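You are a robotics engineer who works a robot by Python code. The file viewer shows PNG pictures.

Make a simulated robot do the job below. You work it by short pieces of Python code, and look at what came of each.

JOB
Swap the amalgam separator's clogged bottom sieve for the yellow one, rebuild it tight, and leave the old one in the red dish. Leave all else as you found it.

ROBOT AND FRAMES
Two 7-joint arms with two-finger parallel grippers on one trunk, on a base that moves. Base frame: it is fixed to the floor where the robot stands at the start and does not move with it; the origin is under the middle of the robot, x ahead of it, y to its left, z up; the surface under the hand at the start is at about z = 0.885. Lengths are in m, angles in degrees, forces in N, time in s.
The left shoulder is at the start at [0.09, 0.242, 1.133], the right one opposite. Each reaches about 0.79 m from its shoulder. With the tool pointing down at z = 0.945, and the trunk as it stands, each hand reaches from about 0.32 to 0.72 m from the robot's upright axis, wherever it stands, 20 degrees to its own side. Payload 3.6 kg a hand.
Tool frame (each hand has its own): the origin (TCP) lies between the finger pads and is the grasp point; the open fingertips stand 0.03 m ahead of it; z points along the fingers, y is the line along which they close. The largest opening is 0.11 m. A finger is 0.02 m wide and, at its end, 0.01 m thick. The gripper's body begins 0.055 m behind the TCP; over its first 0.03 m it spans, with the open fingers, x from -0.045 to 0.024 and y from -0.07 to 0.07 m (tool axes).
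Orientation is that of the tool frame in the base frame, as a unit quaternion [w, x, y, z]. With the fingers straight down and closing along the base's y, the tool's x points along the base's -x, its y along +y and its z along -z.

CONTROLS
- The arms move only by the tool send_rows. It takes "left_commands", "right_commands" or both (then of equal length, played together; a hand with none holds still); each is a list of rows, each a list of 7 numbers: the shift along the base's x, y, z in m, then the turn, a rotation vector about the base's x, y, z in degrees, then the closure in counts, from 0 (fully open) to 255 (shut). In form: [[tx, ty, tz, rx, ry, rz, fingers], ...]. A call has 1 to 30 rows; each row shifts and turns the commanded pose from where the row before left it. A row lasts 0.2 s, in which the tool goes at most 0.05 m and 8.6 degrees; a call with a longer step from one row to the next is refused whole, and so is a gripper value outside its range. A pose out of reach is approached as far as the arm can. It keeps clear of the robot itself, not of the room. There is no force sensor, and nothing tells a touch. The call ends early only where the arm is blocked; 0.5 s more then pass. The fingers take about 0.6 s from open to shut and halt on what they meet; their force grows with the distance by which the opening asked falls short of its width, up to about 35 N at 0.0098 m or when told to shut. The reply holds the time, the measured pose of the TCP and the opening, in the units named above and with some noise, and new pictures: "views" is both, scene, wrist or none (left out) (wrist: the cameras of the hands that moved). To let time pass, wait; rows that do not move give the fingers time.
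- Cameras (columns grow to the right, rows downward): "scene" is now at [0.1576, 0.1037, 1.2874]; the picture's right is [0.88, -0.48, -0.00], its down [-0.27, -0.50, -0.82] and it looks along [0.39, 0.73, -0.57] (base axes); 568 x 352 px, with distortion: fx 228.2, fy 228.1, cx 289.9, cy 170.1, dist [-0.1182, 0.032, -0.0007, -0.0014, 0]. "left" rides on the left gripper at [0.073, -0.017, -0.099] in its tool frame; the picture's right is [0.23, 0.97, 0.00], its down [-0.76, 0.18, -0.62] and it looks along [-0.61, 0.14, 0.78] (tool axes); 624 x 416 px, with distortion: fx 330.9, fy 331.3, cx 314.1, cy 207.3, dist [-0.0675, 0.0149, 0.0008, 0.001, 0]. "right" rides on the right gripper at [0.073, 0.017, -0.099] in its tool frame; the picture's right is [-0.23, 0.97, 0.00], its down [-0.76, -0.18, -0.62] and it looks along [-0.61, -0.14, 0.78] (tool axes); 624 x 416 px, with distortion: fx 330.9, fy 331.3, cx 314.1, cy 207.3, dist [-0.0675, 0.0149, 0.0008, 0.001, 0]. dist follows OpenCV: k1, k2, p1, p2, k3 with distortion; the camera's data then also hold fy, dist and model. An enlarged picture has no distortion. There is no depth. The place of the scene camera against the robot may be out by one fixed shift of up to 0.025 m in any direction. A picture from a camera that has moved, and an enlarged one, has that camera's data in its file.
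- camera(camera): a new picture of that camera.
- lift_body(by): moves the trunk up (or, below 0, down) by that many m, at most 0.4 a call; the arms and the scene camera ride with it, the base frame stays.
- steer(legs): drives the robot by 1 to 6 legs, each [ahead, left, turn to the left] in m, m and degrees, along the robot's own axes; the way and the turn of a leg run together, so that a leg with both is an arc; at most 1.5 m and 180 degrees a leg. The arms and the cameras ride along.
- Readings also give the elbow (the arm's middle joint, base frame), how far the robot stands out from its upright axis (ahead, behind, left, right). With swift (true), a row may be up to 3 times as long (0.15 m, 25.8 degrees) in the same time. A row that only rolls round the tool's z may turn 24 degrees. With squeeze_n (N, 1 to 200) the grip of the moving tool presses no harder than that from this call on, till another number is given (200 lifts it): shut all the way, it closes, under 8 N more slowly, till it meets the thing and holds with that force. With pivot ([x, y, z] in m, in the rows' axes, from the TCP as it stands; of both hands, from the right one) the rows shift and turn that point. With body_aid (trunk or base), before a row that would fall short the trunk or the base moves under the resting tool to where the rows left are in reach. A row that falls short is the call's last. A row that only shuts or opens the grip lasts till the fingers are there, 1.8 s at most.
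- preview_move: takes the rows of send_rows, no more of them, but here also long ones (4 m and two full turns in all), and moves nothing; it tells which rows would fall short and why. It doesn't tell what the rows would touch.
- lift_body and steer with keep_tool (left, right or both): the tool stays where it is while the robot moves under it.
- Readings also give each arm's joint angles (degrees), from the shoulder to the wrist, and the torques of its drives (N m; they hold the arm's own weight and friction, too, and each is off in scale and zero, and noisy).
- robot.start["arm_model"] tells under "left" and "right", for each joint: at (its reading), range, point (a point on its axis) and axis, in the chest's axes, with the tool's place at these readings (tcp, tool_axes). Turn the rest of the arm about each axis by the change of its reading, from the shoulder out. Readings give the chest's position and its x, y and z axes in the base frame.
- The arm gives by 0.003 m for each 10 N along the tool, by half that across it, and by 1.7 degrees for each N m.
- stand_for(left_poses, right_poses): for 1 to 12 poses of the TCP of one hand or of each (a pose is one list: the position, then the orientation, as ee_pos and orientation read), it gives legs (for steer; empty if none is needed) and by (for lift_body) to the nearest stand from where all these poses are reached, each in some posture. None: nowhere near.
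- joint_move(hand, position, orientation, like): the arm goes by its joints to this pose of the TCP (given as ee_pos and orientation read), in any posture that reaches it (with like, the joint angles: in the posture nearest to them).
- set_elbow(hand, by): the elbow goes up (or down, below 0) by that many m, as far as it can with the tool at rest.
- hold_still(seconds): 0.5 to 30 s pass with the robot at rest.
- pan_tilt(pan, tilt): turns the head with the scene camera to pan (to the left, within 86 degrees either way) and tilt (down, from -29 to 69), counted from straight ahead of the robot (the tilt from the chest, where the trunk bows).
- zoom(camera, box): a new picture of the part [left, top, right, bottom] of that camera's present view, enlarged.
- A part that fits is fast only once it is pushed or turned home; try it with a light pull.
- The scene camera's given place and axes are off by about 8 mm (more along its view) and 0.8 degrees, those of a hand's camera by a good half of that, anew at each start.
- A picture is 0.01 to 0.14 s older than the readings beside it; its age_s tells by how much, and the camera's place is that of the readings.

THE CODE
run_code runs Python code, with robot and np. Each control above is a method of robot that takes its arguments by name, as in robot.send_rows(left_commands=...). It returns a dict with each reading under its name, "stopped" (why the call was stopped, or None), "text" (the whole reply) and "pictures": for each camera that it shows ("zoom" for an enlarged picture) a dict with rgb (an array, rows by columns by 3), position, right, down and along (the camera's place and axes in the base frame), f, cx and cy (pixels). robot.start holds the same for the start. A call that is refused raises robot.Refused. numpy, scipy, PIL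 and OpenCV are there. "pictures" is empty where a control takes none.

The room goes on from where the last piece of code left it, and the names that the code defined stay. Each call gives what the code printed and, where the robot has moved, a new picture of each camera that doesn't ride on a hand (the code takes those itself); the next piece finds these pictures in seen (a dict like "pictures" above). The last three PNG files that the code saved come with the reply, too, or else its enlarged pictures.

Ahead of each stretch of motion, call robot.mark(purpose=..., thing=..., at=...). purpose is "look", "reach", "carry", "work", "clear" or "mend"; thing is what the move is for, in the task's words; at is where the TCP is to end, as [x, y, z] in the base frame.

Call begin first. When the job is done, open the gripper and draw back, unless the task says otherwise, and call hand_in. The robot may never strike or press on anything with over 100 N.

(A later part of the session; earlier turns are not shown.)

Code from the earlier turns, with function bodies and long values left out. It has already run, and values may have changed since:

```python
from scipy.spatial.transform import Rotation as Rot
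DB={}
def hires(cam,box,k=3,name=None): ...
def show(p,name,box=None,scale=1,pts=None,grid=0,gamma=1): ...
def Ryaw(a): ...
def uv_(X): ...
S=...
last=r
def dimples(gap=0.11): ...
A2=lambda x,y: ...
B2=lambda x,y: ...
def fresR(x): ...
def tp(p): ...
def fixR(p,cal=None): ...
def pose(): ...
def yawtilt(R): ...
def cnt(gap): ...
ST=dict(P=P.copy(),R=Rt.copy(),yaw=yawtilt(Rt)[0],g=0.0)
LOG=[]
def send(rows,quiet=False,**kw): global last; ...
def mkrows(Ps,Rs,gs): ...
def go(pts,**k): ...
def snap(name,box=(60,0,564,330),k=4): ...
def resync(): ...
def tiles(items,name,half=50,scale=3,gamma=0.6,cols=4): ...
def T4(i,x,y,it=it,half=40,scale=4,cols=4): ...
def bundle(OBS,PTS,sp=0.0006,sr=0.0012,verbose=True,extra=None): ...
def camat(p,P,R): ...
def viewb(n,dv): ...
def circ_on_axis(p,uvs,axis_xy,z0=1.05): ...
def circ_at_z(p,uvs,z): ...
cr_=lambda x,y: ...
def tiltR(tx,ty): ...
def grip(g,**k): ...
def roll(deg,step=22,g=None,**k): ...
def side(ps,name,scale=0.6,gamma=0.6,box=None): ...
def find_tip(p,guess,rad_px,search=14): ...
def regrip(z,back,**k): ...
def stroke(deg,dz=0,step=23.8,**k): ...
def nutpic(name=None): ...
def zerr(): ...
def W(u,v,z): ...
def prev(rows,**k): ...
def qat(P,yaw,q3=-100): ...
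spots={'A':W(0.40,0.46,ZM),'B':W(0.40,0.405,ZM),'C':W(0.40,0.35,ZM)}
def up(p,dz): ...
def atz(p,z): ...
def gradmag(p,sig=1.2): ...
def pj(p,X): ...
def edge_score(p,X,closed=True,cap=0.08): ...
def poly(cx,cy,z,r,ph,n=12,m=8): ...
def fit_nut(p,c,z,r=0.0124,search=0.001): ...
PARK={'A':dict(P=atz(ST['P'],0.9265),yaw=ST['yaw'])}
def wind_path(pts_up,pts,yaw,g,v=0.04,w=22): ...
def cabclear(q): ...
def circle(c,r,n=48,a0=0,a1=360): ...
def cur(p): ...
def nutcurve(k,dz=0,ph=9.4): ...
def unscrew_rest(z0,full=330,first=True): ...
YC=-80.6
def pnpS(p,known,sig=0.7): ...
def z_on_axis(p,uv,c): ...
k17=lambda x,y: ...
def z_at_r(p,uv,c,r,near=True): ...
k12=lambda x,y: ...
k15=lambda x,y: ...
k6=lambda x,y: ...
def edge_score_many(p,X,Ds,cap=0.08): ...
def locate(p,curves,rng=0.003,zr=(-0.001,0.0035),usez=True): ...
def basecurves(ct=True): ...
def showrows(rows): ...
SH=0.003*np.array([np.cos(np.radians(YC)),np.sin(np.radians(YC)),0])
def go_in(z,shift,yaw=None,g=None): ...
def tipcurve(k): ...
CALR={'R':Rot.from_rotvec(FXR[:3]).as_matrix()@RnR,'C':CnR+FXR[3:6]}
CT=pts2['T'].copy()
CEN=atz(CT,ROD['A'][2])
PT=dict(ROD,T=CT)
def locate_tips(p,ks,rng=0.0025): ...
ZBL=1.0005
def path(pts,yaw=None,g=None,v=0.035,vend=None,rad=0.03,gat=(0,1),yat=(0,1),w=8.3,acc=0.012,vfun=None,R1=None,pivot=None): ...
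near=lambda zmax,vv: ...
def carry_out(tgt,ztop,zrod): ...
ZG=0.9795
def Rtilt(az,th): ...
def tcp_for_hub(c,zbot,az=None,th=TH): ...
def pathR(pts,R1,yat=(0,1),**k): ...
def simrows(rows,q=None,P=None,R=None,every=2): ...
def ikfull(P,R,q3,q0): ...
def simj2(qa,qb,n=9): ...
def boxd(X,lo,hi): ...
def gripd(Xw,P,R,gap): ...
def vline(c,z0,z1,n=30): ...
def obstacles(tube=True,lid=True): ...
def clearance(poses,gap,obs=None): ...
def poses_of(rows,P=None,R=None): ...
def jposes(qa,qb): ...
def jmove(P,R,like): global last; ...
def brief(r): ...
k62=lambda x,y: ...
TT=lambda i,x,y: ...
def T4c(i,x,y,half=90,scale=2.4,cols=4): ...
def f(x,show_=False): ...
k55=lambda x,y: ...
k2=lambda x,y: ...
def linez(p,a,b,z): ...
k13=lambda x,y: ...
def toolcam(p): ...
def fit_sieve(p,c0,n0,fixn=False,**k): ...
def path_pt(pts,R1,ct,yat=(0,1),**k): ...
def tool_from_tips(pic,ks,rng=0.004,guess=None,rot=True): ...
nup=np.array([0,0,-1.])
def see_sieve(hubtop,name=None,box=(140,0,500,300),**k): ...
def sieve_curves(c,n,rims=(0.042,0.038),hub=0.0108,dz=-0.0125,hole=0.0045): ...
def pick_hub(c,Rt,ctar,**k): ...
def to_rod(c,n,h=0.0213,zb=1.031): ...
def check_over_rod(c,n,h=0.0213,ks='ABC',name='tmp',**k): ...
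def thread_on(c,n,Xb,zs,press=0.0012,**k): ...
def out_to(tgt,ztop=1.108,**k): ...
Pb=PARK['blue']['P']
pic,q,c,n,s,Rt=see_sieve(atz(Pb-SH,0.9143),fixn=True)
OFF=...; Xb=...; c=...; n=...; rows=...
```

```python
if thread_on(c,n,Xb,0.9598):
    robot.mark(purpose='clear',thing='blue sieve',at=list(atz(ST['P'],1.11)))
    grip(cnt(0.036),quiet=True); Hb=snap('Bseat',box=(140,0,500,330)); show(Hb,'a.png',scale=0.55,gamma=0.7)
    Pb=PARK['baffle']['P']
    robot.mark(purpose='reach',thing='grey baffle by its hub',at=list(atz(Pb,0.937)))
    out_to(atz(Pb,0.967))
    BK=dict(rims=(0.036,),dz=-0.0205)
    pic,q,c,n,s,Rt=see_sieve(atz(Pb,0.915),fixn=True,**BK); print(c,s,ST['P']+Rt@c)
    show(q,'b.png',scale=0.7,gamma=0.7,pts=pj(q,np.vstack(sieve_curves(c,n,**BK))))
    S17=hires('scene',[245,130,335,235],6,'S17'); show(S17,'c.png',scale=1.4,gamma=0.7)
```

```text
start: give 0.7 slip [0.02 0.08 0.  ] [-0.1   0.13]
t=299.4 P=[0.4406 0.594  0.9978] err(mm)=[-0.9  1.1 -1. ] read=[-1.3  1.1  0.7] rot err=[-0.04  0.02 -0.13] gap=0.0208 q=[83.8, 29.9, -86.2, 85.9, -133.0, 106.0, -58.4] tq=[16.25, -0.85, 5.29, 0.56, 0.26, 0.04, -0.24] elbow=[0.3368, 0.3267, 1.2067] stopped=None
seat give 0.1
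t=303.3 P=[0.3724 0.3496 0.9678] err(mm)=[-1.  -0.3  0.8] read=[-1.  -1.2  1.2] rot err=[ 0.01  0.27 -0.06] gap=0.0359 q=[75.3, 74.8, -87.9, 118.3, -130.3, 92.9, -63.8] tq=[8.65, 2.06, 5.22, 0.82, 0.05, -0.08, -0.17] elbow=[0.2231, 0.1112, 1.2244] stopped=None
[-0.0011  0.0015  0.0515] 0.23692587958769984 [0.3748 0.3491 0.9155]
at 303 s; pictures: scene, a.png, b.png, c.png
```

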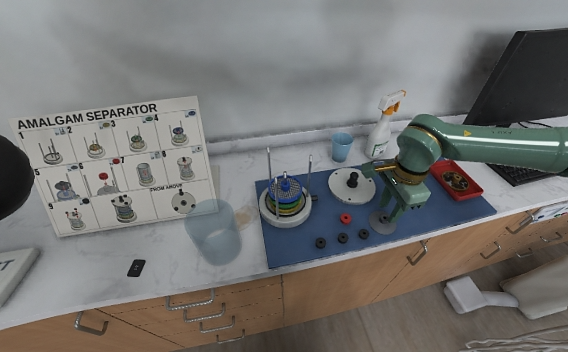

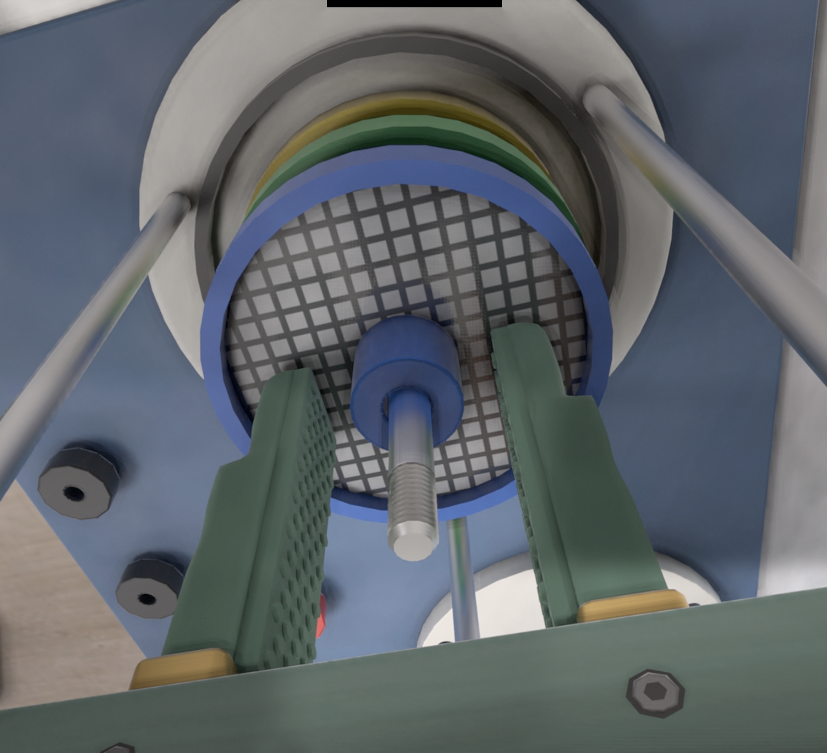

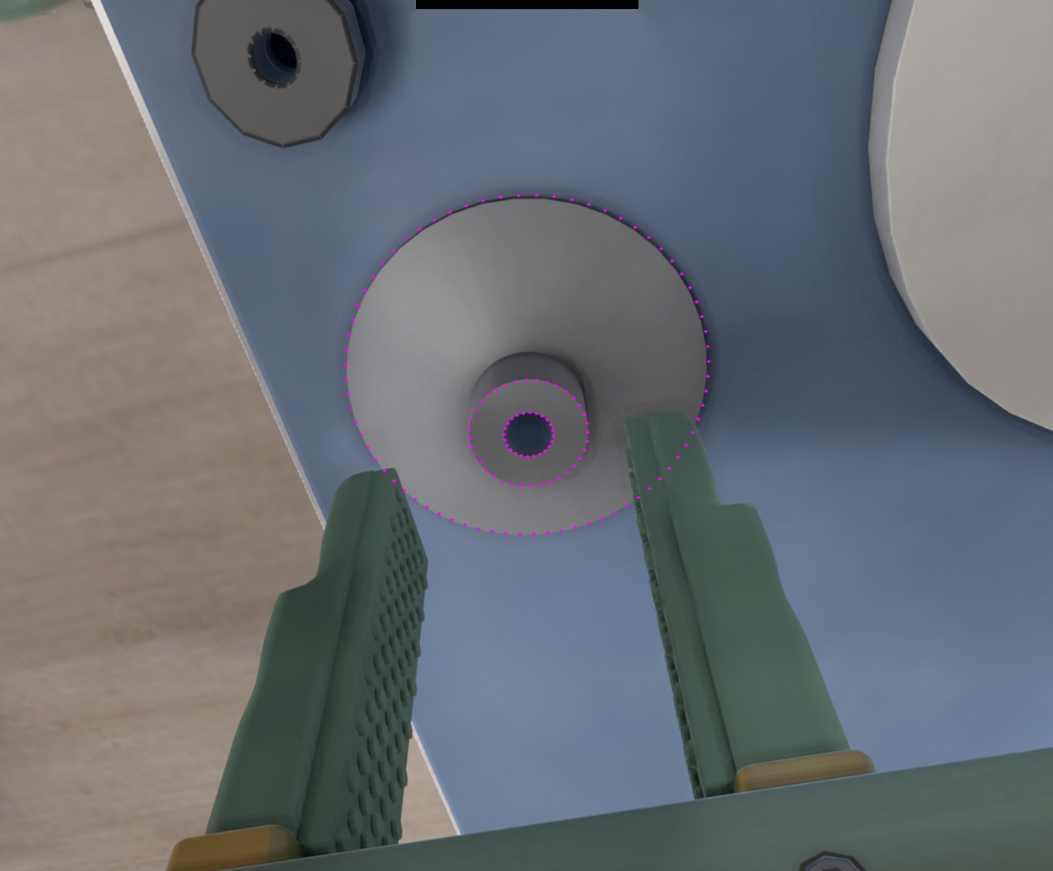

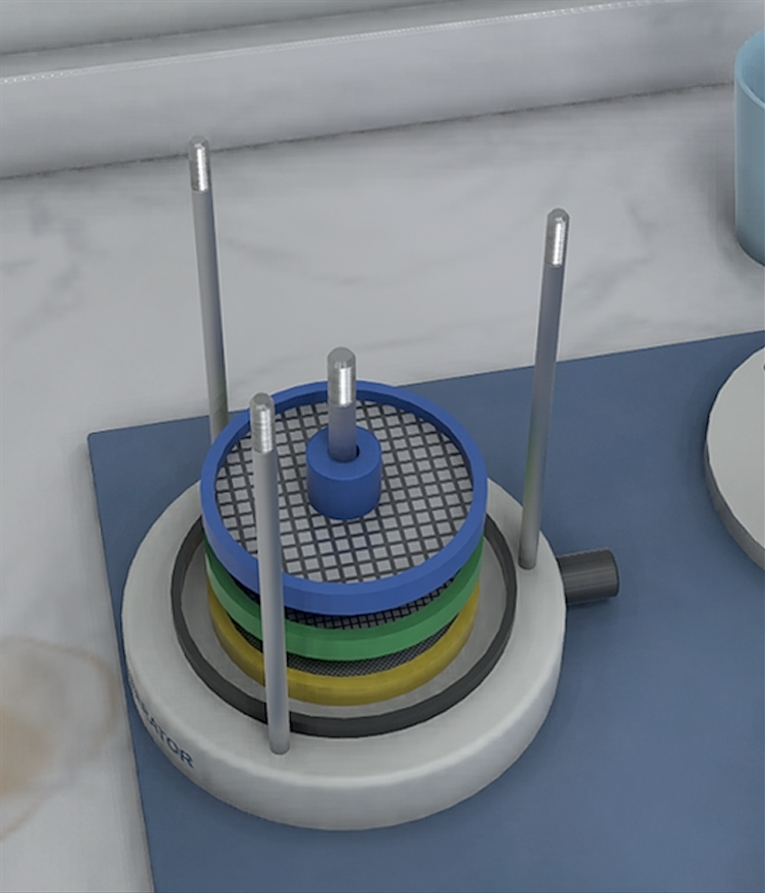

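```python
c,n=pick_hub(c,Rt,np.array([0.0,0,0.0215]),**BK)
robot.mark(purpose='carry',thing='grey baffle onto the centre rod',at=list(atz(CEN,1.026)))
OFF=np.array([0.0012,-0.0007,0.0004])
rows=to_rod(c,n,h=0.0225); prev(rows); send(rows)
c,n,Xb=check_over_rod(c,n,h=0.0225,**BK)
if np.linalg.norm((Xb-CT)[:2])<0.003 and thread_on(c,n,Xb,0.9813,**BK):
    robot.mark(purpose='clear',thing='grey baffle',at=list(atz(ST['P'],1.11)))
    grip(cnt(0.038),quiet=True); Hb=snap('BFseat',box=(40,0,584,300)); Hb['ST']=dict(ST); side([DB['Hbaffle'],Hb],'b.png',scale=0.8,gamma=0.7,box=[800,200,1600,950])
```

```text
in hand [-0.0006 -0.0001  0.0225] [ 0.6598 -0.0456] 0.2312589384721648 gap 0.0208
14 every row is in reach
t=309.1 P=[0.4422 0.597  1.0758] err(mm)=[ 1.   0.4 -0.6] read=[ 0.2 -0.   0.3] rot err=[-0.02 -0.03 -0.  ] gap=0.0208 q=[92.1, 29.8, -84.6, 87.0, -130.9, 115.0, -61.9] tq=[16.5, -1.3, 5.86, 0.35, 0.07, -0.11, -0.18] elbow=[0.3387, 0.3231, 1.2464] stopped=None
true-cmd [-0.74 -0.3  -0.04] 0.252 bottom-rod (mm) [ 0.45 -0.55 12.01] tilt [-0.1   0.39] 0.229 c [-0.0002 -0.      0.022 ]
rods in tool [array([ 0.0294, -0.0514,  0.0164]), array([-0.0586, -0.0001,  0.0165]), array([0.03  , 0.0505, 0.0166])]
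start: give -0.2 slip [-0.    0.04  0.03] [ 0.1  -0.01]
t=311.5 P=[0.4407 0.5982 1.0255] err(mm)=[-0.1  1.1  0.8] read=[-0.6  1.2  1.7] rot err=[ 0.09 -0.1  -0.02] gap=0.0208 q=[86.4, 29.6, -85.4, 86.5, -132.6, 109.2, -59.3] tq=[15.11, -0.08, 5.08, 0.46, 0.09, 0.0, -0.18] elbow=[0.3385, 0.3278, 1.2226] stopped=None
seat give 1.4
at 312 s; pictures: scene, a.png, b.png
```

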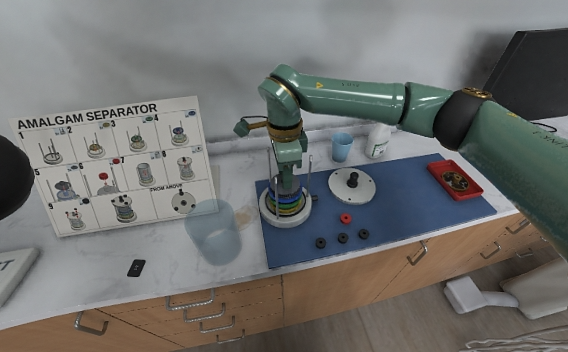

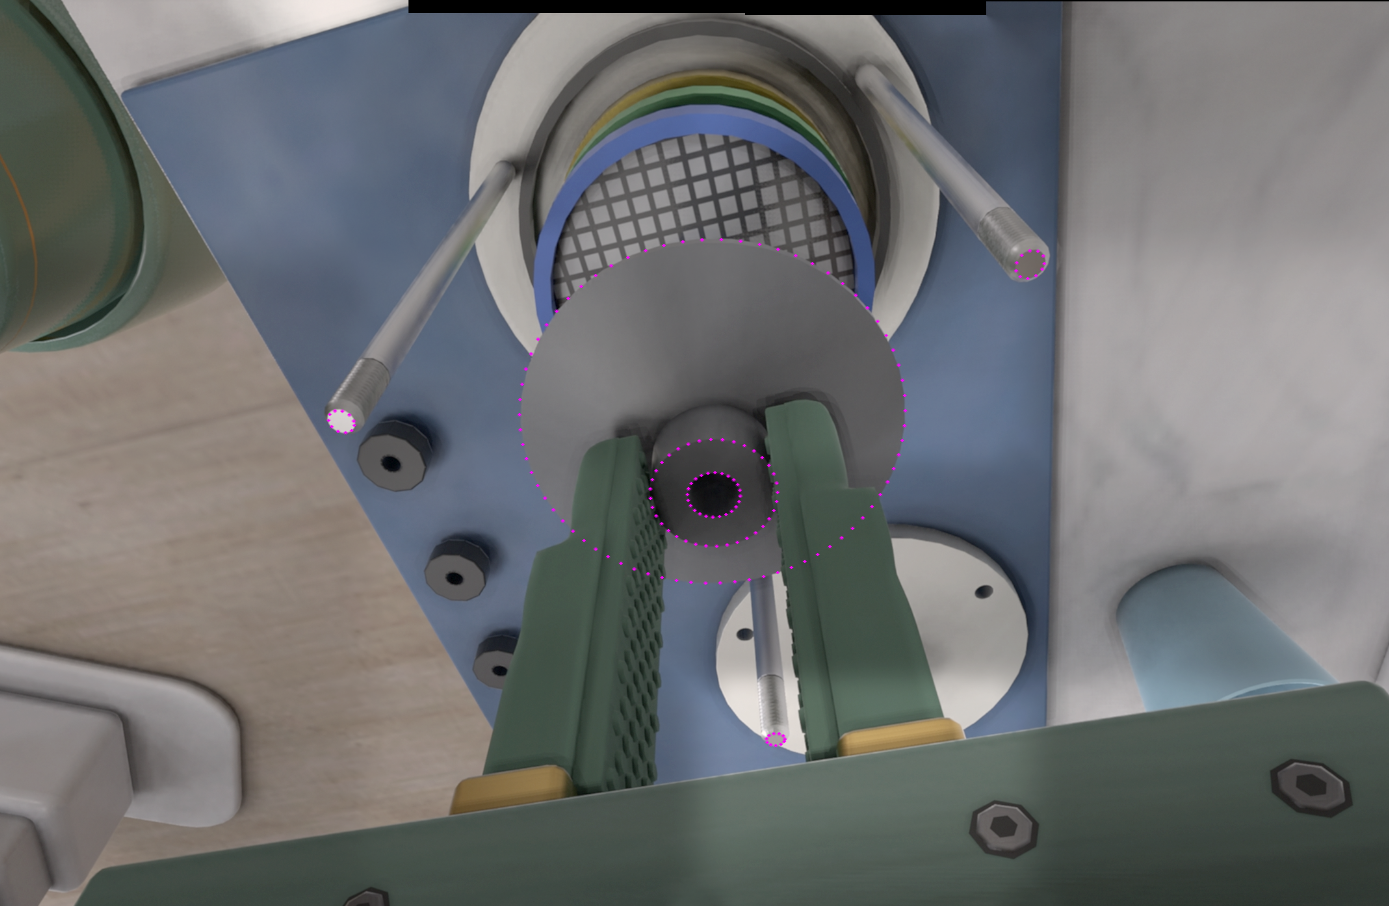

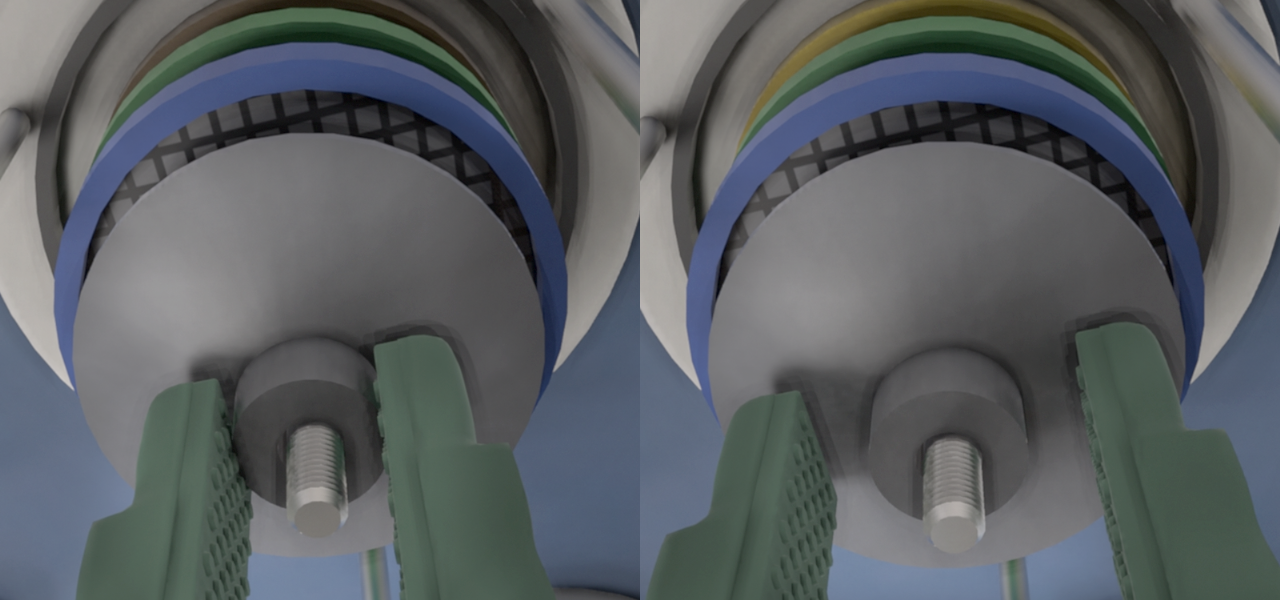

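```python
show(DB['MR'],'a.png',scale=0.6,gamma=0.7); show(DB['N1'],'b.png',scale=0.6,gamma=0.7)
print(DB['MR']['rgb'].shape,DB['MR']['read']['right_ee_pos'],DB['N1']['rgb'].shape,DB['N1']['read']['right_ee_pos'])
S=hires('scene',[180,80,520,340],3); show(S,'c.png',scale=1,gamma=0.8)
print(last['text'])
print(CALR, OFF)
```

```text
Traceback (most recent call last):
  File "code97", line 2, in <module>
    print(DB['MR']['rgb'].shape,DB['MR']['read']['right_ee_pos'],DB['N1']['rgb'].shape,DB['N1']['read']['right_ee_pos'])
                                ~~~~~~~~~~~~~~~~^^^^^^^^^^^^^^^^
KeyError: 'right_ee_pos'
at 312 s; pictures: a.png, b.png
```

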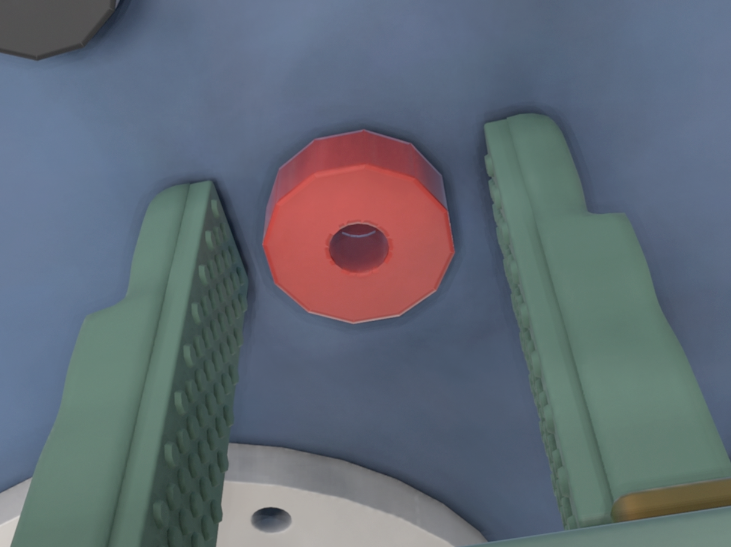

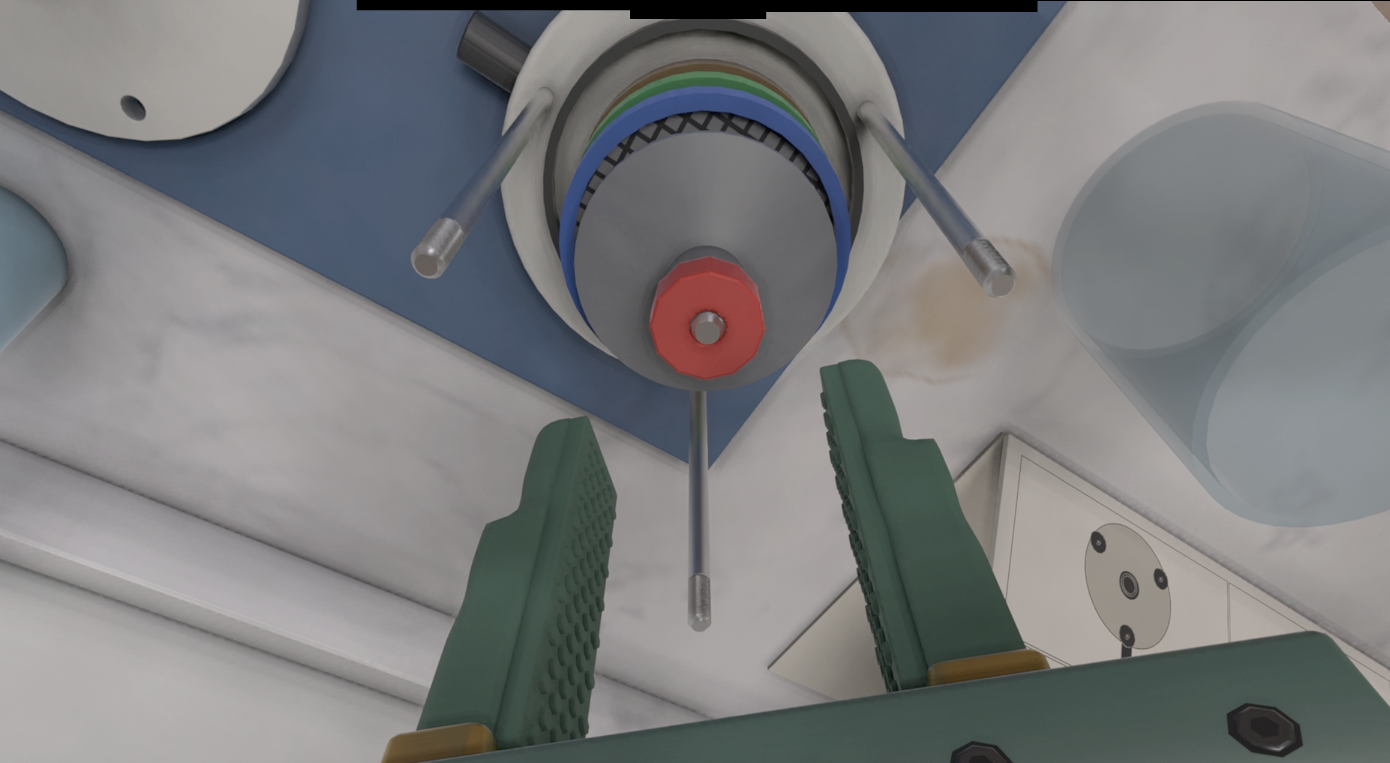

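```python
S=hires('scene',[180,80,520,340],3); show(S,'c.png',scale=1,gamma=0.8)
print(last['text'])
print(CALR, OFF)
for i,(s_,r_) in enumerate(LOG):
    if np.linalg.norm(s_['P'][:2]-CEN[:2])<0.005 and 1.03<s_['P'][2]<1.06 or np.linalg.norm(s_['P'][:2]-spots['red'][:2])<0.01:
        print(i,s_['P'].round(4),round(s_['yaw'],1),round(s_['g']),r_.get('right_ee_pos'),r_.get('right_finger_gap'),np.round(r_.get('right_joints',[0]),0) if 'right_joints' in r_ else '')
print(LOG[-1][1].keys())
```

```text
t: 312.1
left_ee_pos: [0.1254, 1.122, 1.2105]
left_orientation: [-0.002, -0.161, 0.987, 0.001]
left_finger_gap: 0.1101
left_joint angles: [94.9, -14.0, 63.9, 103.7, 17.7, 154.4, 23.2]
left_joint torques: [16.36, 0.43, -6.86, -1.72, 0.12, -0.17, 0.03]
left_elbow: [0.1823, 0.8665, 1.2775]
right_ee_pos: [0.4416, 0.5973, 1.0245]
right_orientation: [-0.001, 0.647, 0.762, -0.001]
right_finger_gap: 0.0377
right_joint angles: [86.2, 29.5, -85.4, 86.3, -132.6, 109.1, -59.3]
right_joint torques: [17.21, -0.92, 5.74, 0.84, 0.1, -0.02, -0.21]
right_elbow: [0.3403, 0.3275, 1.2207]
right joints allow a turn about the tool's z of: [250.0, -120.0]
trunk travel left (down, up): [-0.376, 0.387]
robot x, y, heading: [-0.0966, 0.5688, 18.6]
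stands out: [0.577, 0.275, 0.521, 0.437]
chest position: [-0.065, 0.5812, 1.2639]
chest axes: [[0.9442, 0.3173, -0.0881], [-0.3186, 0.9479, 0.0], [0.0835, 0.0281, 0.9961]]
head pan, tilt: [-22.0, 44.0]
{'R': array([[-0.2254, -0.7566, -0.6138],
       [ 0.9742, -0.1791, -0.137 ],
       [-0.0063, -0.6288,  0.7775]]), 'C': array([ 0.0797,  0.0159, -0.0999])} [ 0.0012 -0.0007  0.0004]
70 [0.4399 0.5967 1.0332] -80.6 255 [0.4403, 0.5962, 1.032] 0.0998 
77 [0.4395 0.5969 1.0407] -305.0 167 [0.4399, 0.5965, 1.0395] 0.0382 
78 [0.4395 0.5969 1.0407] -305.0 255 [0.44, 0.5949, 1.0382] 0.0268 
79 [0.4395 0.5969 1.0407] 25.0 255 [0.4397, 0.5953, 1.041] 0.0268 
80 [0.4395 0.5969 1.0419] -305.0 172 [0.441, 0.595, 1.0403] 0.0356 
81 [0.4395 0.5969 1.0419] -305.0 255 [0.4406, 0.5953, 1.0407] 0.0255 
82 [0.4395 0.5969 1.0419] 25.0 255 [0.4403, 0.5954, 1.0421] 0.0257 
83 [0.4395 0.5969 1.043 ] -305.0 172 [0.44, 0.5954, 1.0423] 0.0356 
84 [0.4395 0.5969 1.043 ] -305.0 255 [0.4407, 0.5956, 1.042] 0.026 
85 [0.4395 0.5969 1.0465] 25.0 255 [0.4393, 0.5961, 1.0433] 0.0255 
86 [0.4395 0.5969 1.0435] -305.0 172 [0.4395, 0.5961, 1.0429] 0.0356 
87 [0.4395 0.5969 1.0435] -305.0 255 [0.4396, 0.5966, 1.0422] 0.0268 
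88 [0.4395 0.5969 1.0475] 25.0 255 [0.4413, 0.5978, 1.0445] 0.0268 
89 [0.4395 0.5969 1.0446] -155.0 172 [0.44, 0.595, 1.0416] 0.0355 
90 [0.4395 0.5969 1.0446] -155.0 255 [0.4402, 0.5964, 1.0439] 0.0266 
91 [0.4395 0.5969 1.0486] 5.0 255 [0.4403, 0.597, 1.0472] 0.0266 
92 [0.385  0.4461 0.9275] 5.0 255 [0.3847, 0.4453, 0.9277] 0.0266 
93 [0.385  0.4461 0.9275] 5.0 162 [0.3851, 0.4455, 0.9259] 0.0397 
130 [0.4427 0.5932 1.0518] -80.6 255 [0.4418, 0.5942, 1.0522] 0.0204 
137 [0.4416 0.5929 1.052 ] -80.6 255 [0.4416, 0.5935, 1.053] 0.0208 
144 [0.4408 0.5971 1.0564] -80.6 255 [0.4412, 0.5978, 1.0558] 0.0208 
dict_keys(['stopped', 'text', 't', 'left_ee_pos', 'left_orientation', 'left_finger_gap', 'left_joint angles', 'left_joint torques', 'left_elbow', 'right_ee_pos', 'right_orientation', 'right_finger_gap', 'right_joint angles', 'right_joint torques', 'right_elbow', "right joints allow a turn about the tool's z of", 'trunk travel left (down, up)', 'robot x, y, heading', 'stands out', 'chest position', 'chest axes', 'head pan, tilt'])
at 312 s; pictures: c.png
```

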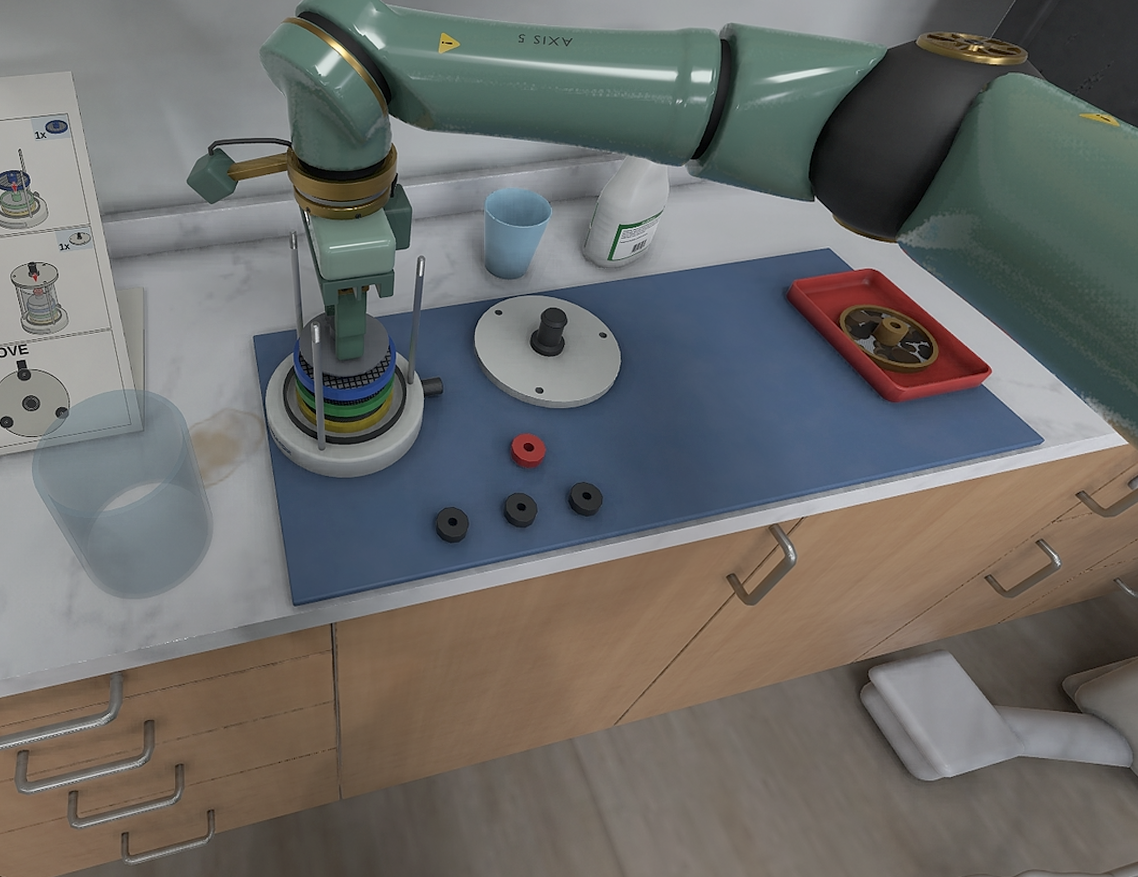

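```python
q=toolcam(DB['MR']); 
# nut in the tool frame right after release
p=camat(DB['MR'],PARK['red']['P'],Ryaw(5))
for z in (0.905,0.906,0.907):
    for r in (0.0133,0.0135,0.0137):
        print(z,r,fit_nut(p,PARK['red']['P'],z,r))
tgt=up(PARK['red']['P'],0.012); ztop=1.108
via=atz(CEN+(tgt-CEN)*min(1,0.10/np.linalg.norm((tgt-CEN)[:2])),ztop)
rows=path([atz(ST['P'],ztop+0.003),via,up(tgt,0.035),tgt],rad=0.022,v=0.045,vfun=near(1.04,0.025),yaw=5,yat=(0.25,0.92),g=cnt(0.04))
prev(rows); print(clearance(poses_of(rows),0.04))
```

```text
0.905 0.0133 (array([0.3888, 0.446 , 0.905 ]), np.float64(17.077332727672086), np.float64(0.15426301349641391))
0.905 0.0135 (array([0.3885, 0.445 , 0.905 ]), np.float64(17.50939459535314), np.float64(0.15900621717848712))
0.905 0.0137 (array([0.388 , 0.4456, 0.905 ]), np.float64(13.246874997863326), np.float64(0.17721300668049342))
0.906 0.0133 (array([0.3867, 0.4468, 0.906 ]), np.float64(18.29657269343435), np.float64(0.1433051760996447))
0.906 0.0135 (array([0.3878, 0.4457, 0.906 ]), np.float64(20.328555993727765), np.float64(0.17477241786938238))
0.906 0.0137 (array([0.3872, 0.4457, 0.906 ]), np.float64(18.873434168600756), np.float64(0.1990264874814249))
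0.907 0.0133 (array([0.3871, 0.4457, 0.907 ]), np.float64(22.345852525421094), np.float64(0.16181011041402535))
0.907 0.0135 (array([0.3869, 0.4458, 0.907 ]), np.float64(19.557180034097073), np.float64(0.1870782587894654))
0.907 0.0137 (array([0.3861, 0.4454, 0.907 ]), np.float64(18.91684816174452), np.float64(0.21396070413694365))
16 every row is in reach
{'A': (0.0197, 'finger', 5), 'B': (0.0176, 'finger', 12), 'C': (0.0189, 'finger', 0), 'T': (0.0152, 'finger', 0), 'bottle': (0.2167, 'body', 29), 'cup': (0.1833, 'box', 31), 'base': (0.054, 'finger', 31), 'tube': (0.1166, 'finger', 0), 'lid': (0.0883, 'box', 31)}
at 312 s; pictures: scene
```

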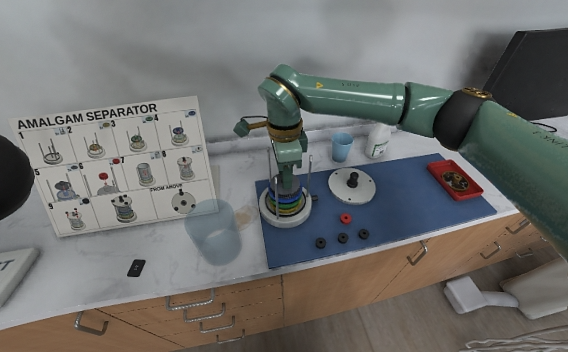

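```python
robot.mark(purpose='reach',thing='red nut',at=[float(x) for x in PARK['red']['P']])
send(rows)
pic=snap('R5',box=(200,60,440,280),k=5); p=cur(pic); 
res=[]
for r in (0.0135,0.0138,0.014,0.0142):
    for z in (0.906,0.907,0.908,0.909):
        c,ph,s=fit_nut(p,PARK['red']['P']+[0.001,0,0],z,r); res.append((round(s,3),r,z,c.round(4),round(ph,1)))
for x in sorted(res,key=lambda x:-x[0])[:8]: print(x)
s,r,z,c,ph=max(res,key=lambda x:x[0])
show(p,'a.png',scale=0.8,gamma=0.7,pts=np.vstack([pj(p,poly(c[0],c[1],z,r,ph,m=3)),pj(p,poly(c[0],c[1],z-0.012,r,ph,m=1))]))
```

```text
t=315.7 P=[0.3846 0.4448 0.9381] err(mm)=[-0.4 -1.3 -1.4] read=[ 0.3  0.9 -0.2] rot err=[-0.09  0.18 -0.01] gap=0.039 q=[82.9, 56.4, -99.9, 110.7, -129.4, 88.1, -135.4] tq=[12.1, 0.46, 5.4, 1.03, 0.06, 0.01, -0.17] elbow=[0.2906, 0.1875, 1.2165] stopped=None
(np.float64(0.262), 0.0138, 0.909, array([0.3844, 0.4462, 0.909 ]), np.float64(17.2))
(np.float64(0.262), 0.014, 0.907, array([0.3856, 0.4461, 0.907 ]), np.float64(17.2))
(np.float64(0.262), 0.014, 0.908, array([0.3851, 0.4461, 0.908 ]), np.float64(17.9))
(np.float64(0.262), 0.0142, 0.906, array([0.3863, 0.446 , 0.906 ]), np.float64(17.8))
(np.float64(0.261), 0.0138, 0.908, array([0.3849, 0.4461, 0.908 ]), np.float64(17.7))
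(np.float64(0.261), 0.014, 0.906, array([0.3861, 0.446 , 0.906 ]), np.float64(17.7))
(np.float64(0.255), 0.0138, 0.907, array([0.3855, 0.4461, 0.907 ]), np.float64(19.1))
(np.float64(0.254), 0.0142, 0.907, array([0.3857, 0.4461, 0.907 ]), np.float64(19.0))
at 316 s; pictures: scene, a.png
```

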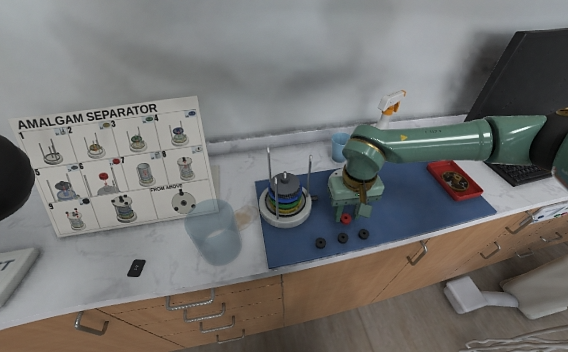

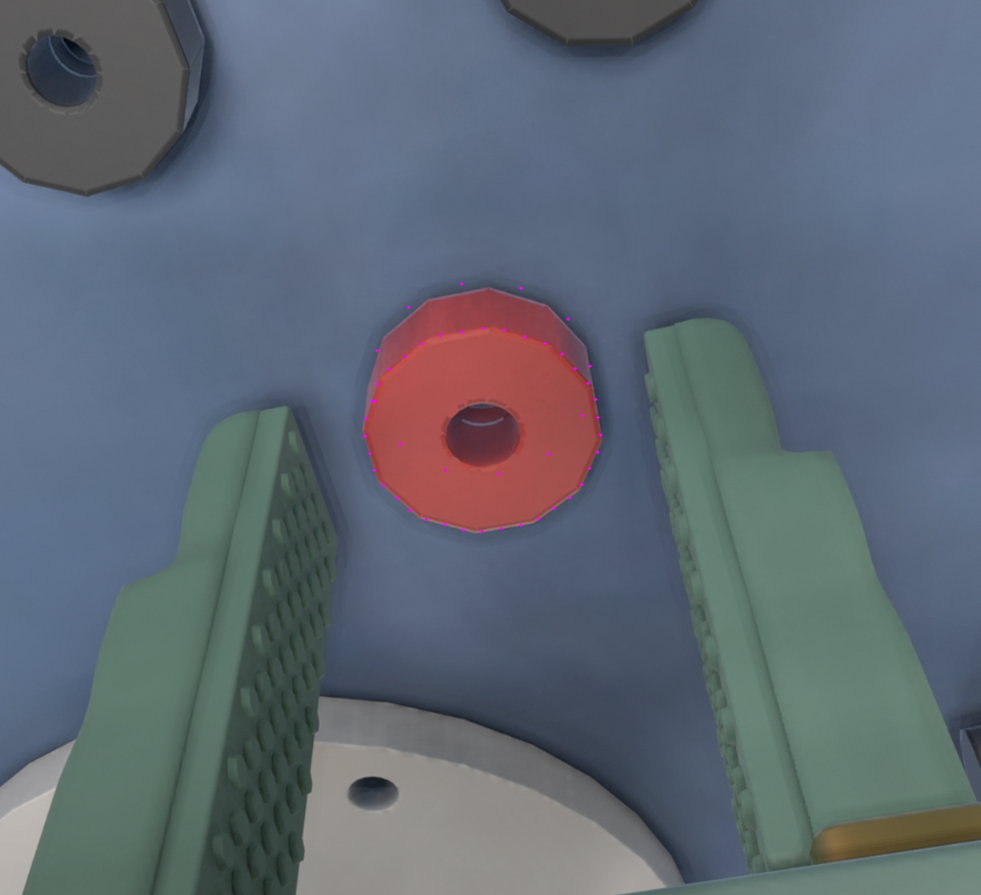

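```python
go([np.array([0.3856,0.4461,0.9275])],yaw=3,v=0.01,acc=0.008,g=cnt(0.036),quiet=True); grip(255)
def nut_in_hand(pic,r,z0=0.0205,c0=(0,0),zs=None,hole=None):
    """nut's top face in the tool frame (camera fixed in the tool)"""
    q=toolcam(pic); res=[]
    for z in (zs if zs is not None else np.arange(z0-0.003,z0+0.0031,0.001)):
        c,ph,s=fit_nut(q,np.r_[c0,0],z,r); res.append((round(float(s),3),c.round(4),round(float(ph),1)))
    return q,res
pic=snap('R6',box=(200,100,440,280),k=5)
q,res=nut_in_hand(pic,0.014)
for x in res: print(x)
s,c,ph=max(res,key=lambda x:x[0])
show(q,'a.png',scale=0.8,gamma=0.7,pts=np.vstack([pj(q,poly(c[0],c[1],c[2],0.014,ph,m=3)),pj(q,circle(c,0.0042,16))]))
```

```text
t=317.2 P=[0.3851 0.4462 0.928 ] err(mm)=[-0.5  0.1  0.5] read=[ 0.6 -0.3  0.5] rot err=[-0.13  0.26  0.09] gap=0.0267 q=[81.4, 55.8, -99.9, 109.4, -129.9, 86.9, -133.3] tq=[12.49, 0.28, 5.05, 1.1, 0.12, -0.02, -0.2] elbow=[0.288, 0.1897, 1.2079] stopped=None
(0.195, array([ 0.0025, -0.0002,  0.0175]), 14.8)
(0.204, array([0.0018, 0.0002, 0.0185]), 11.5)
(0.23, array([0.0011, 0.0003, 0.0195]), 14.1)
(0.241, array([0.0004, 0.0002, 0.0205]), 14.7)
(0.246, array([-0.0001, -0.0002,  0.0215]), 14.0)
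(0.25, array([-0.0007, -0.0003,  0.0225]), 15.3)
(0.237, array([-0.0014, -0.0003,  0.0235]), 14.0)
at 317 s; pictures: scene, a.png
```

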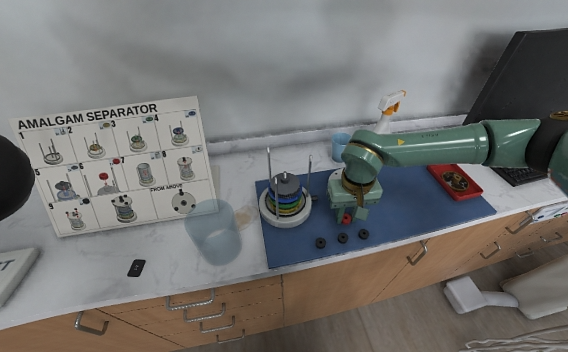

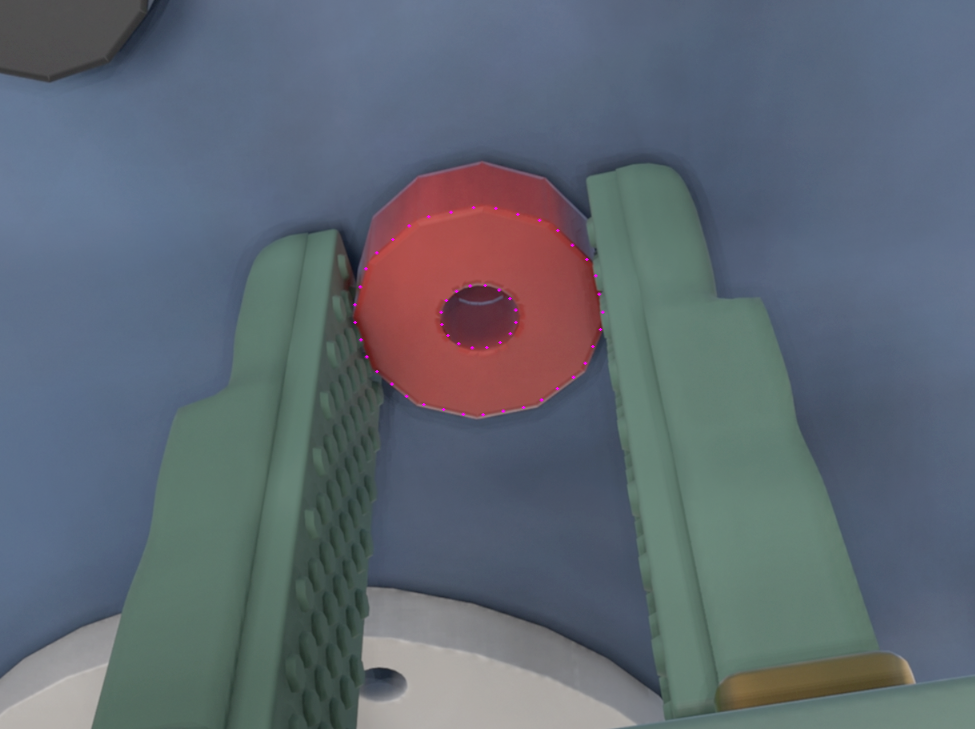

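```python
robot.mark(purpose='carry',thing='red nut',at=[float(CT[0]),float(CT[1]),1.044])
X0=ST['P'].copy(); E=atz(CEN+OFF,1.110); via=atz(CEN+(X0-CEN)*min(1,0.10/np.linalg.norm((X0-CEN)[:2])),1.108)
rows=path([up(X0,0.06),via,E,atz(E,1.0605)],yaw=25,yat=(0.15,0.75),v=0.045,rad=0.022,vfun=near(1.09,0.018),vend=0.004)
prev(rows); cl=clearance(poses_of(rows),0.027); print(cl)
if min(cl[k][0] for k in 'ABC')>0.01:
    send(rows)
    pic=snap('R7',box=(60,0,564,330))
    P1,R1_,s1=tool_from_tips(pic,'ABC'); print('true-cmd',((P1-ST['P'])*1000).round(2),s1)
    p=camat(pic,P1,R1_); q,res=nut_in_hand(pic,0.014,zs=[0.0212]); print(res)
    s,c,ph=res[0]
    show(p,'a.png',scale=0.65,gamma=0.7,pts=np.vstack([pj(q,poly(c[0],c[1],c[2],0.014,ph,m=3)),pj(p,np.vstack([tipcurve(k_)[::3] for k_ in 'ABCT']))]))
```

```text
12 every row is in reach
{'A': (0.03, 'finger', 21), 'B': (0.0187, 'finger', 14), 'C': (0.0417, 'finger', 21), 'T': (0.0136, 'finger', 23), 'bottle': (0.2126, 'body', 7), 'cup': (0.1818, 'box', 0), 'base': (0.0587, 'finger', 0), 'tube': (0.1182, 'finger', 23), 'lid': (0.084, 'box', 0)}
t=320.0 P=[0.4398 0.5965 1.0603] err(mm)=[-1.4  0.8 -0.2] read=[-0.2  0.2  0. ] rot err=[-0.08 -0.08 -0.21] gap=0.0267 q=[98.7, 29.7, -97.4, 87.2, -118.4, 101.9, -160.8] tq=[16.79, -0.92, 5.84, -0.35, 0.11, -0.05, -0.18] elbow=[0.3416, 0.3235, 1.2766] stopped=None
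true-cmd [-1.42  0.15 -0.3 ] 0.16721291439423377
[(0.244, array([ 0.0002, -0.    ,  0.0212]), 11.7)]
at 320 s; pictures: scene, a.png
```

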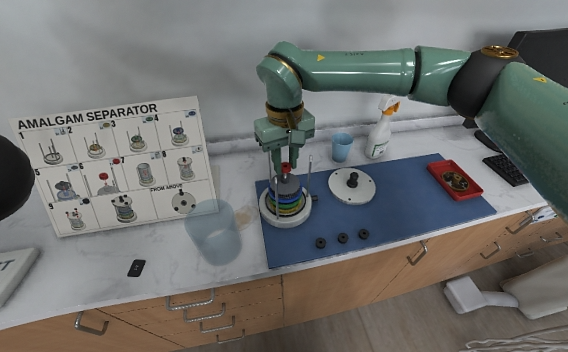

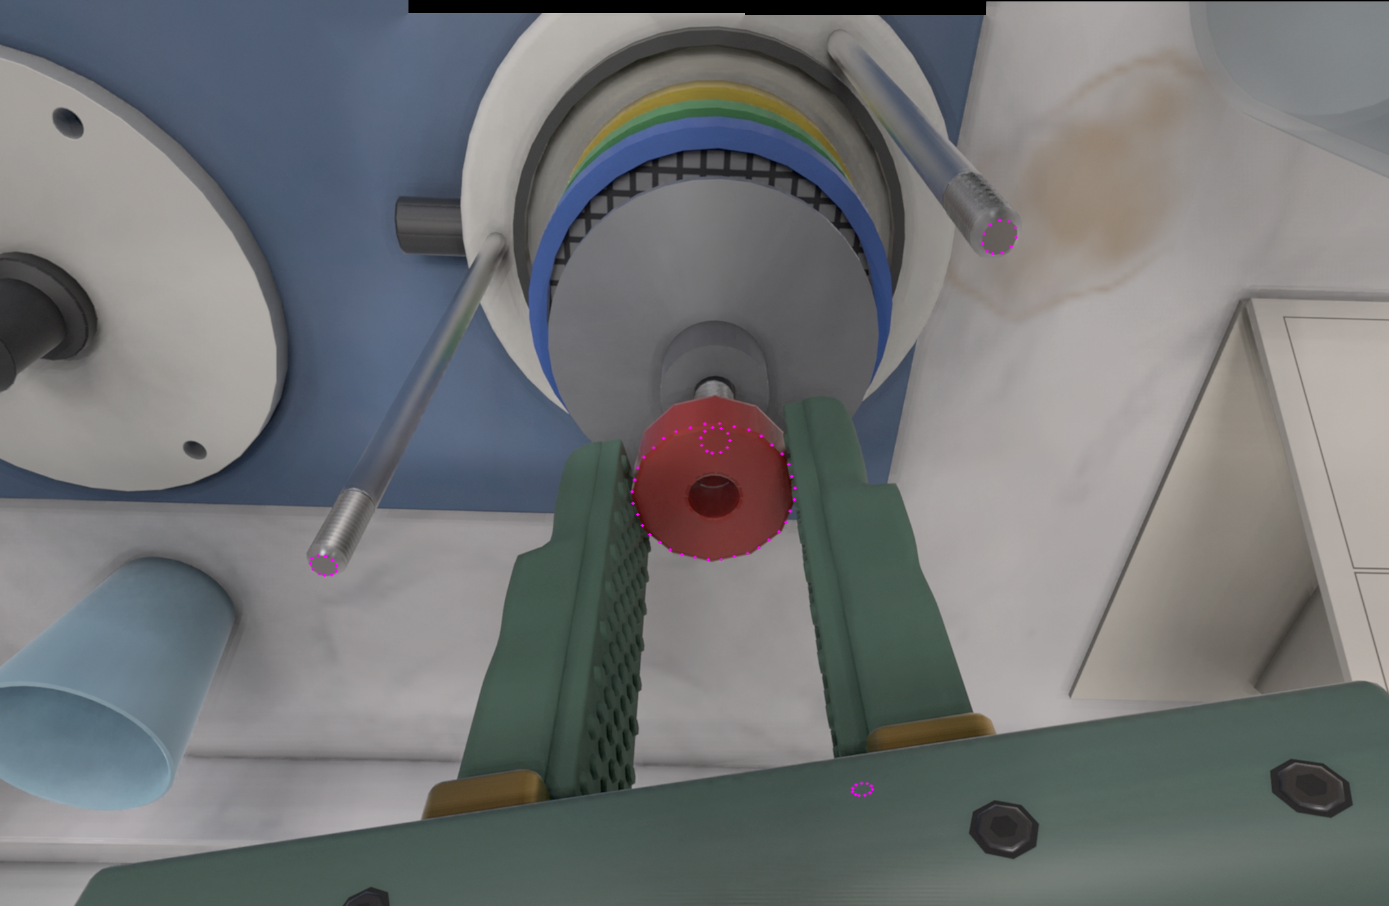

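```python
P1,R1_,s1=tool_from_tips(pic,'AB'); print('true-cmd',((P1-ST['P'])*1000).round(2),s1)
Xb=P1+R1_@np.array([0.0001,0,0.035]); print('bottom-rod',((Xb-CT)*1000).round(2), np.degrees(Rot.from_matrix(R1_@Ryaw(25).T).as_rotvec()).round(2))
p=camat(pic,P1,R1_)
u=pj(p,atz(CT,1.005)[None])[0]; print(u)
show(p,'a.png',scale=2.5,box=(u[0]-200,u[1]-150,u[0]+200,u[1]+250),gamma=0.7,pts=np.vstack([pj(p,circle(atz(CT,1.0045),0.004,24)),pj(p,circle(atz(CT,1.0045),0.0105,36)),pj(q,poly(c[0],c[1],c[2],0.014,ph,m=3))]))
```

```text
true-cmd [-1.39  0.17 -0.41] 0.2272659237634944
bottom-rod [-0.24 -0.62  5.24] [-0.08 -0.08 -0.2 ]
[1097.9132  618.8978]
at 320 s; pictures: a.png
```

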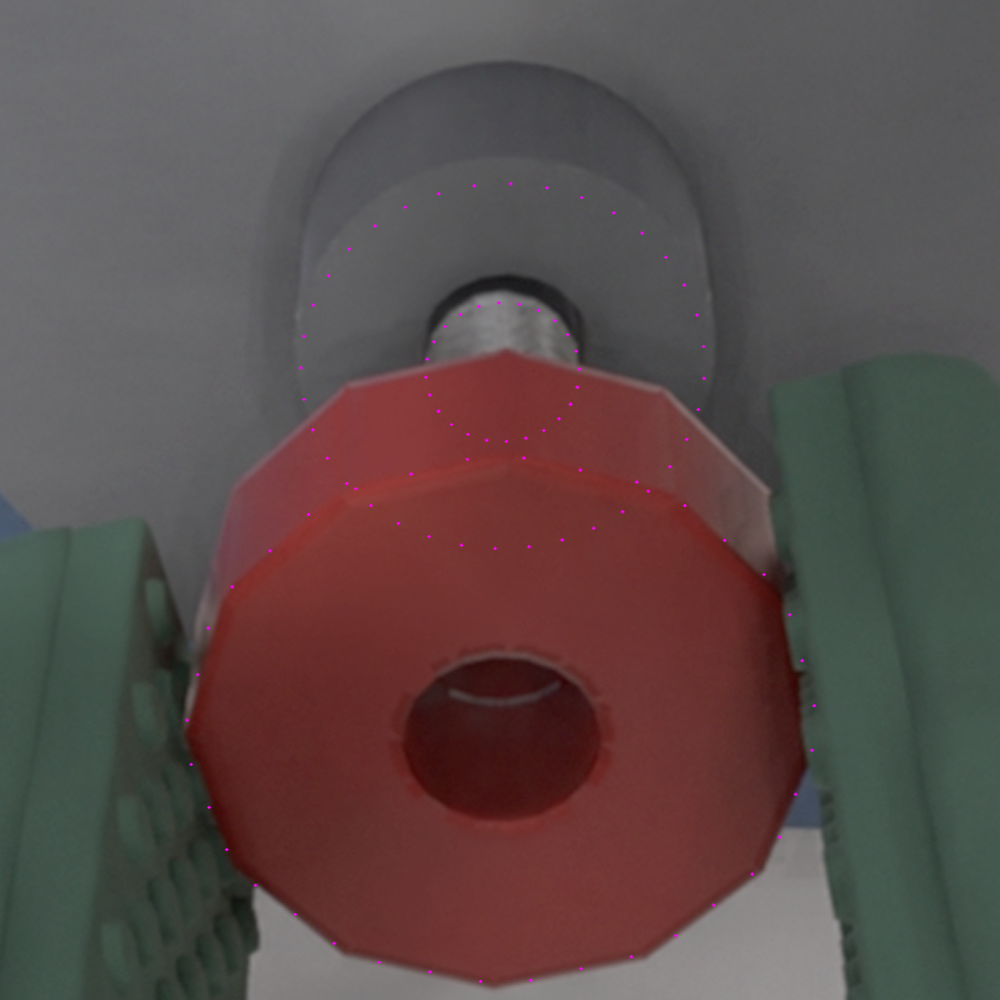

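```python
P_=ST['P']+np.r_[(CT-Xb)[:2],0]; e0=zerr(); print(e0)
go([up(P_,-0.004),atz(P_,1.0495)],v=0.006,acc=0.004,quiet=True); e1=zerr()
def tipz(ks,name='tmp'):
    pic=snap(name,box=(60,0,564,330)); P1,R1_,s1=tool_from_tips(pic,ks); print('true',P1.round(4),'true-cmd',((P1-ST['P'])*1000).round(2),round(s1,3)); return pic,P1,R1_
pic,P1,R1_=tipz('AB'); print(e1)
if P1[2]-ST['P'][2]<0.0008:
    go([atz(ST['P'],1.0425)],v=0.005,acc=0.004,vend=0.002)
    pic,P1,R1_=tipz('AB','R8')
q,res=nut_in_hand(pic,0.014,zs=[0.0202,0.0212,0.0222]); print(res)
show(pic,'a.png',scale=0.65,gamma=0.7)
```

```text
-0.11015503888001099
true [0.44   0.5957 1.05  ] true-cmd [-1.52 -0.58  0.49] 0.217
0.6336472337553634
t=321.7 P=[0.4408 0.5968 1.0434] err(mm)=[-0.7  0.5  0.9] read=[ 0.6 -0.   2.6] rot err=[-0.02 -0.19 -0.16] gap=0.0267 q=[96.9, 29.6, -97.8, 87.0, -119.0, 100.1, -159.9] tq=[14.89, 0.29, 4.16, -0.36, 0.07, 0.2, -0.2] elbow=[0.3396, 0.3237, 1.2661] stopped=None
true [0.4398 0.5963 1.0437] true-cmd [-1.7   0.04  1.17] 0.211
[(0.233, array([0.0007, 0.0002, 0.0202]), 13.7), (0.241, array([ 0.0001, -0.    ,  0.0212]), 12.8), (0.248, array([-0.0004, -0.0002,  0.0222]), 14.9)]
at 322 s; pictures: scene, a.png
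```

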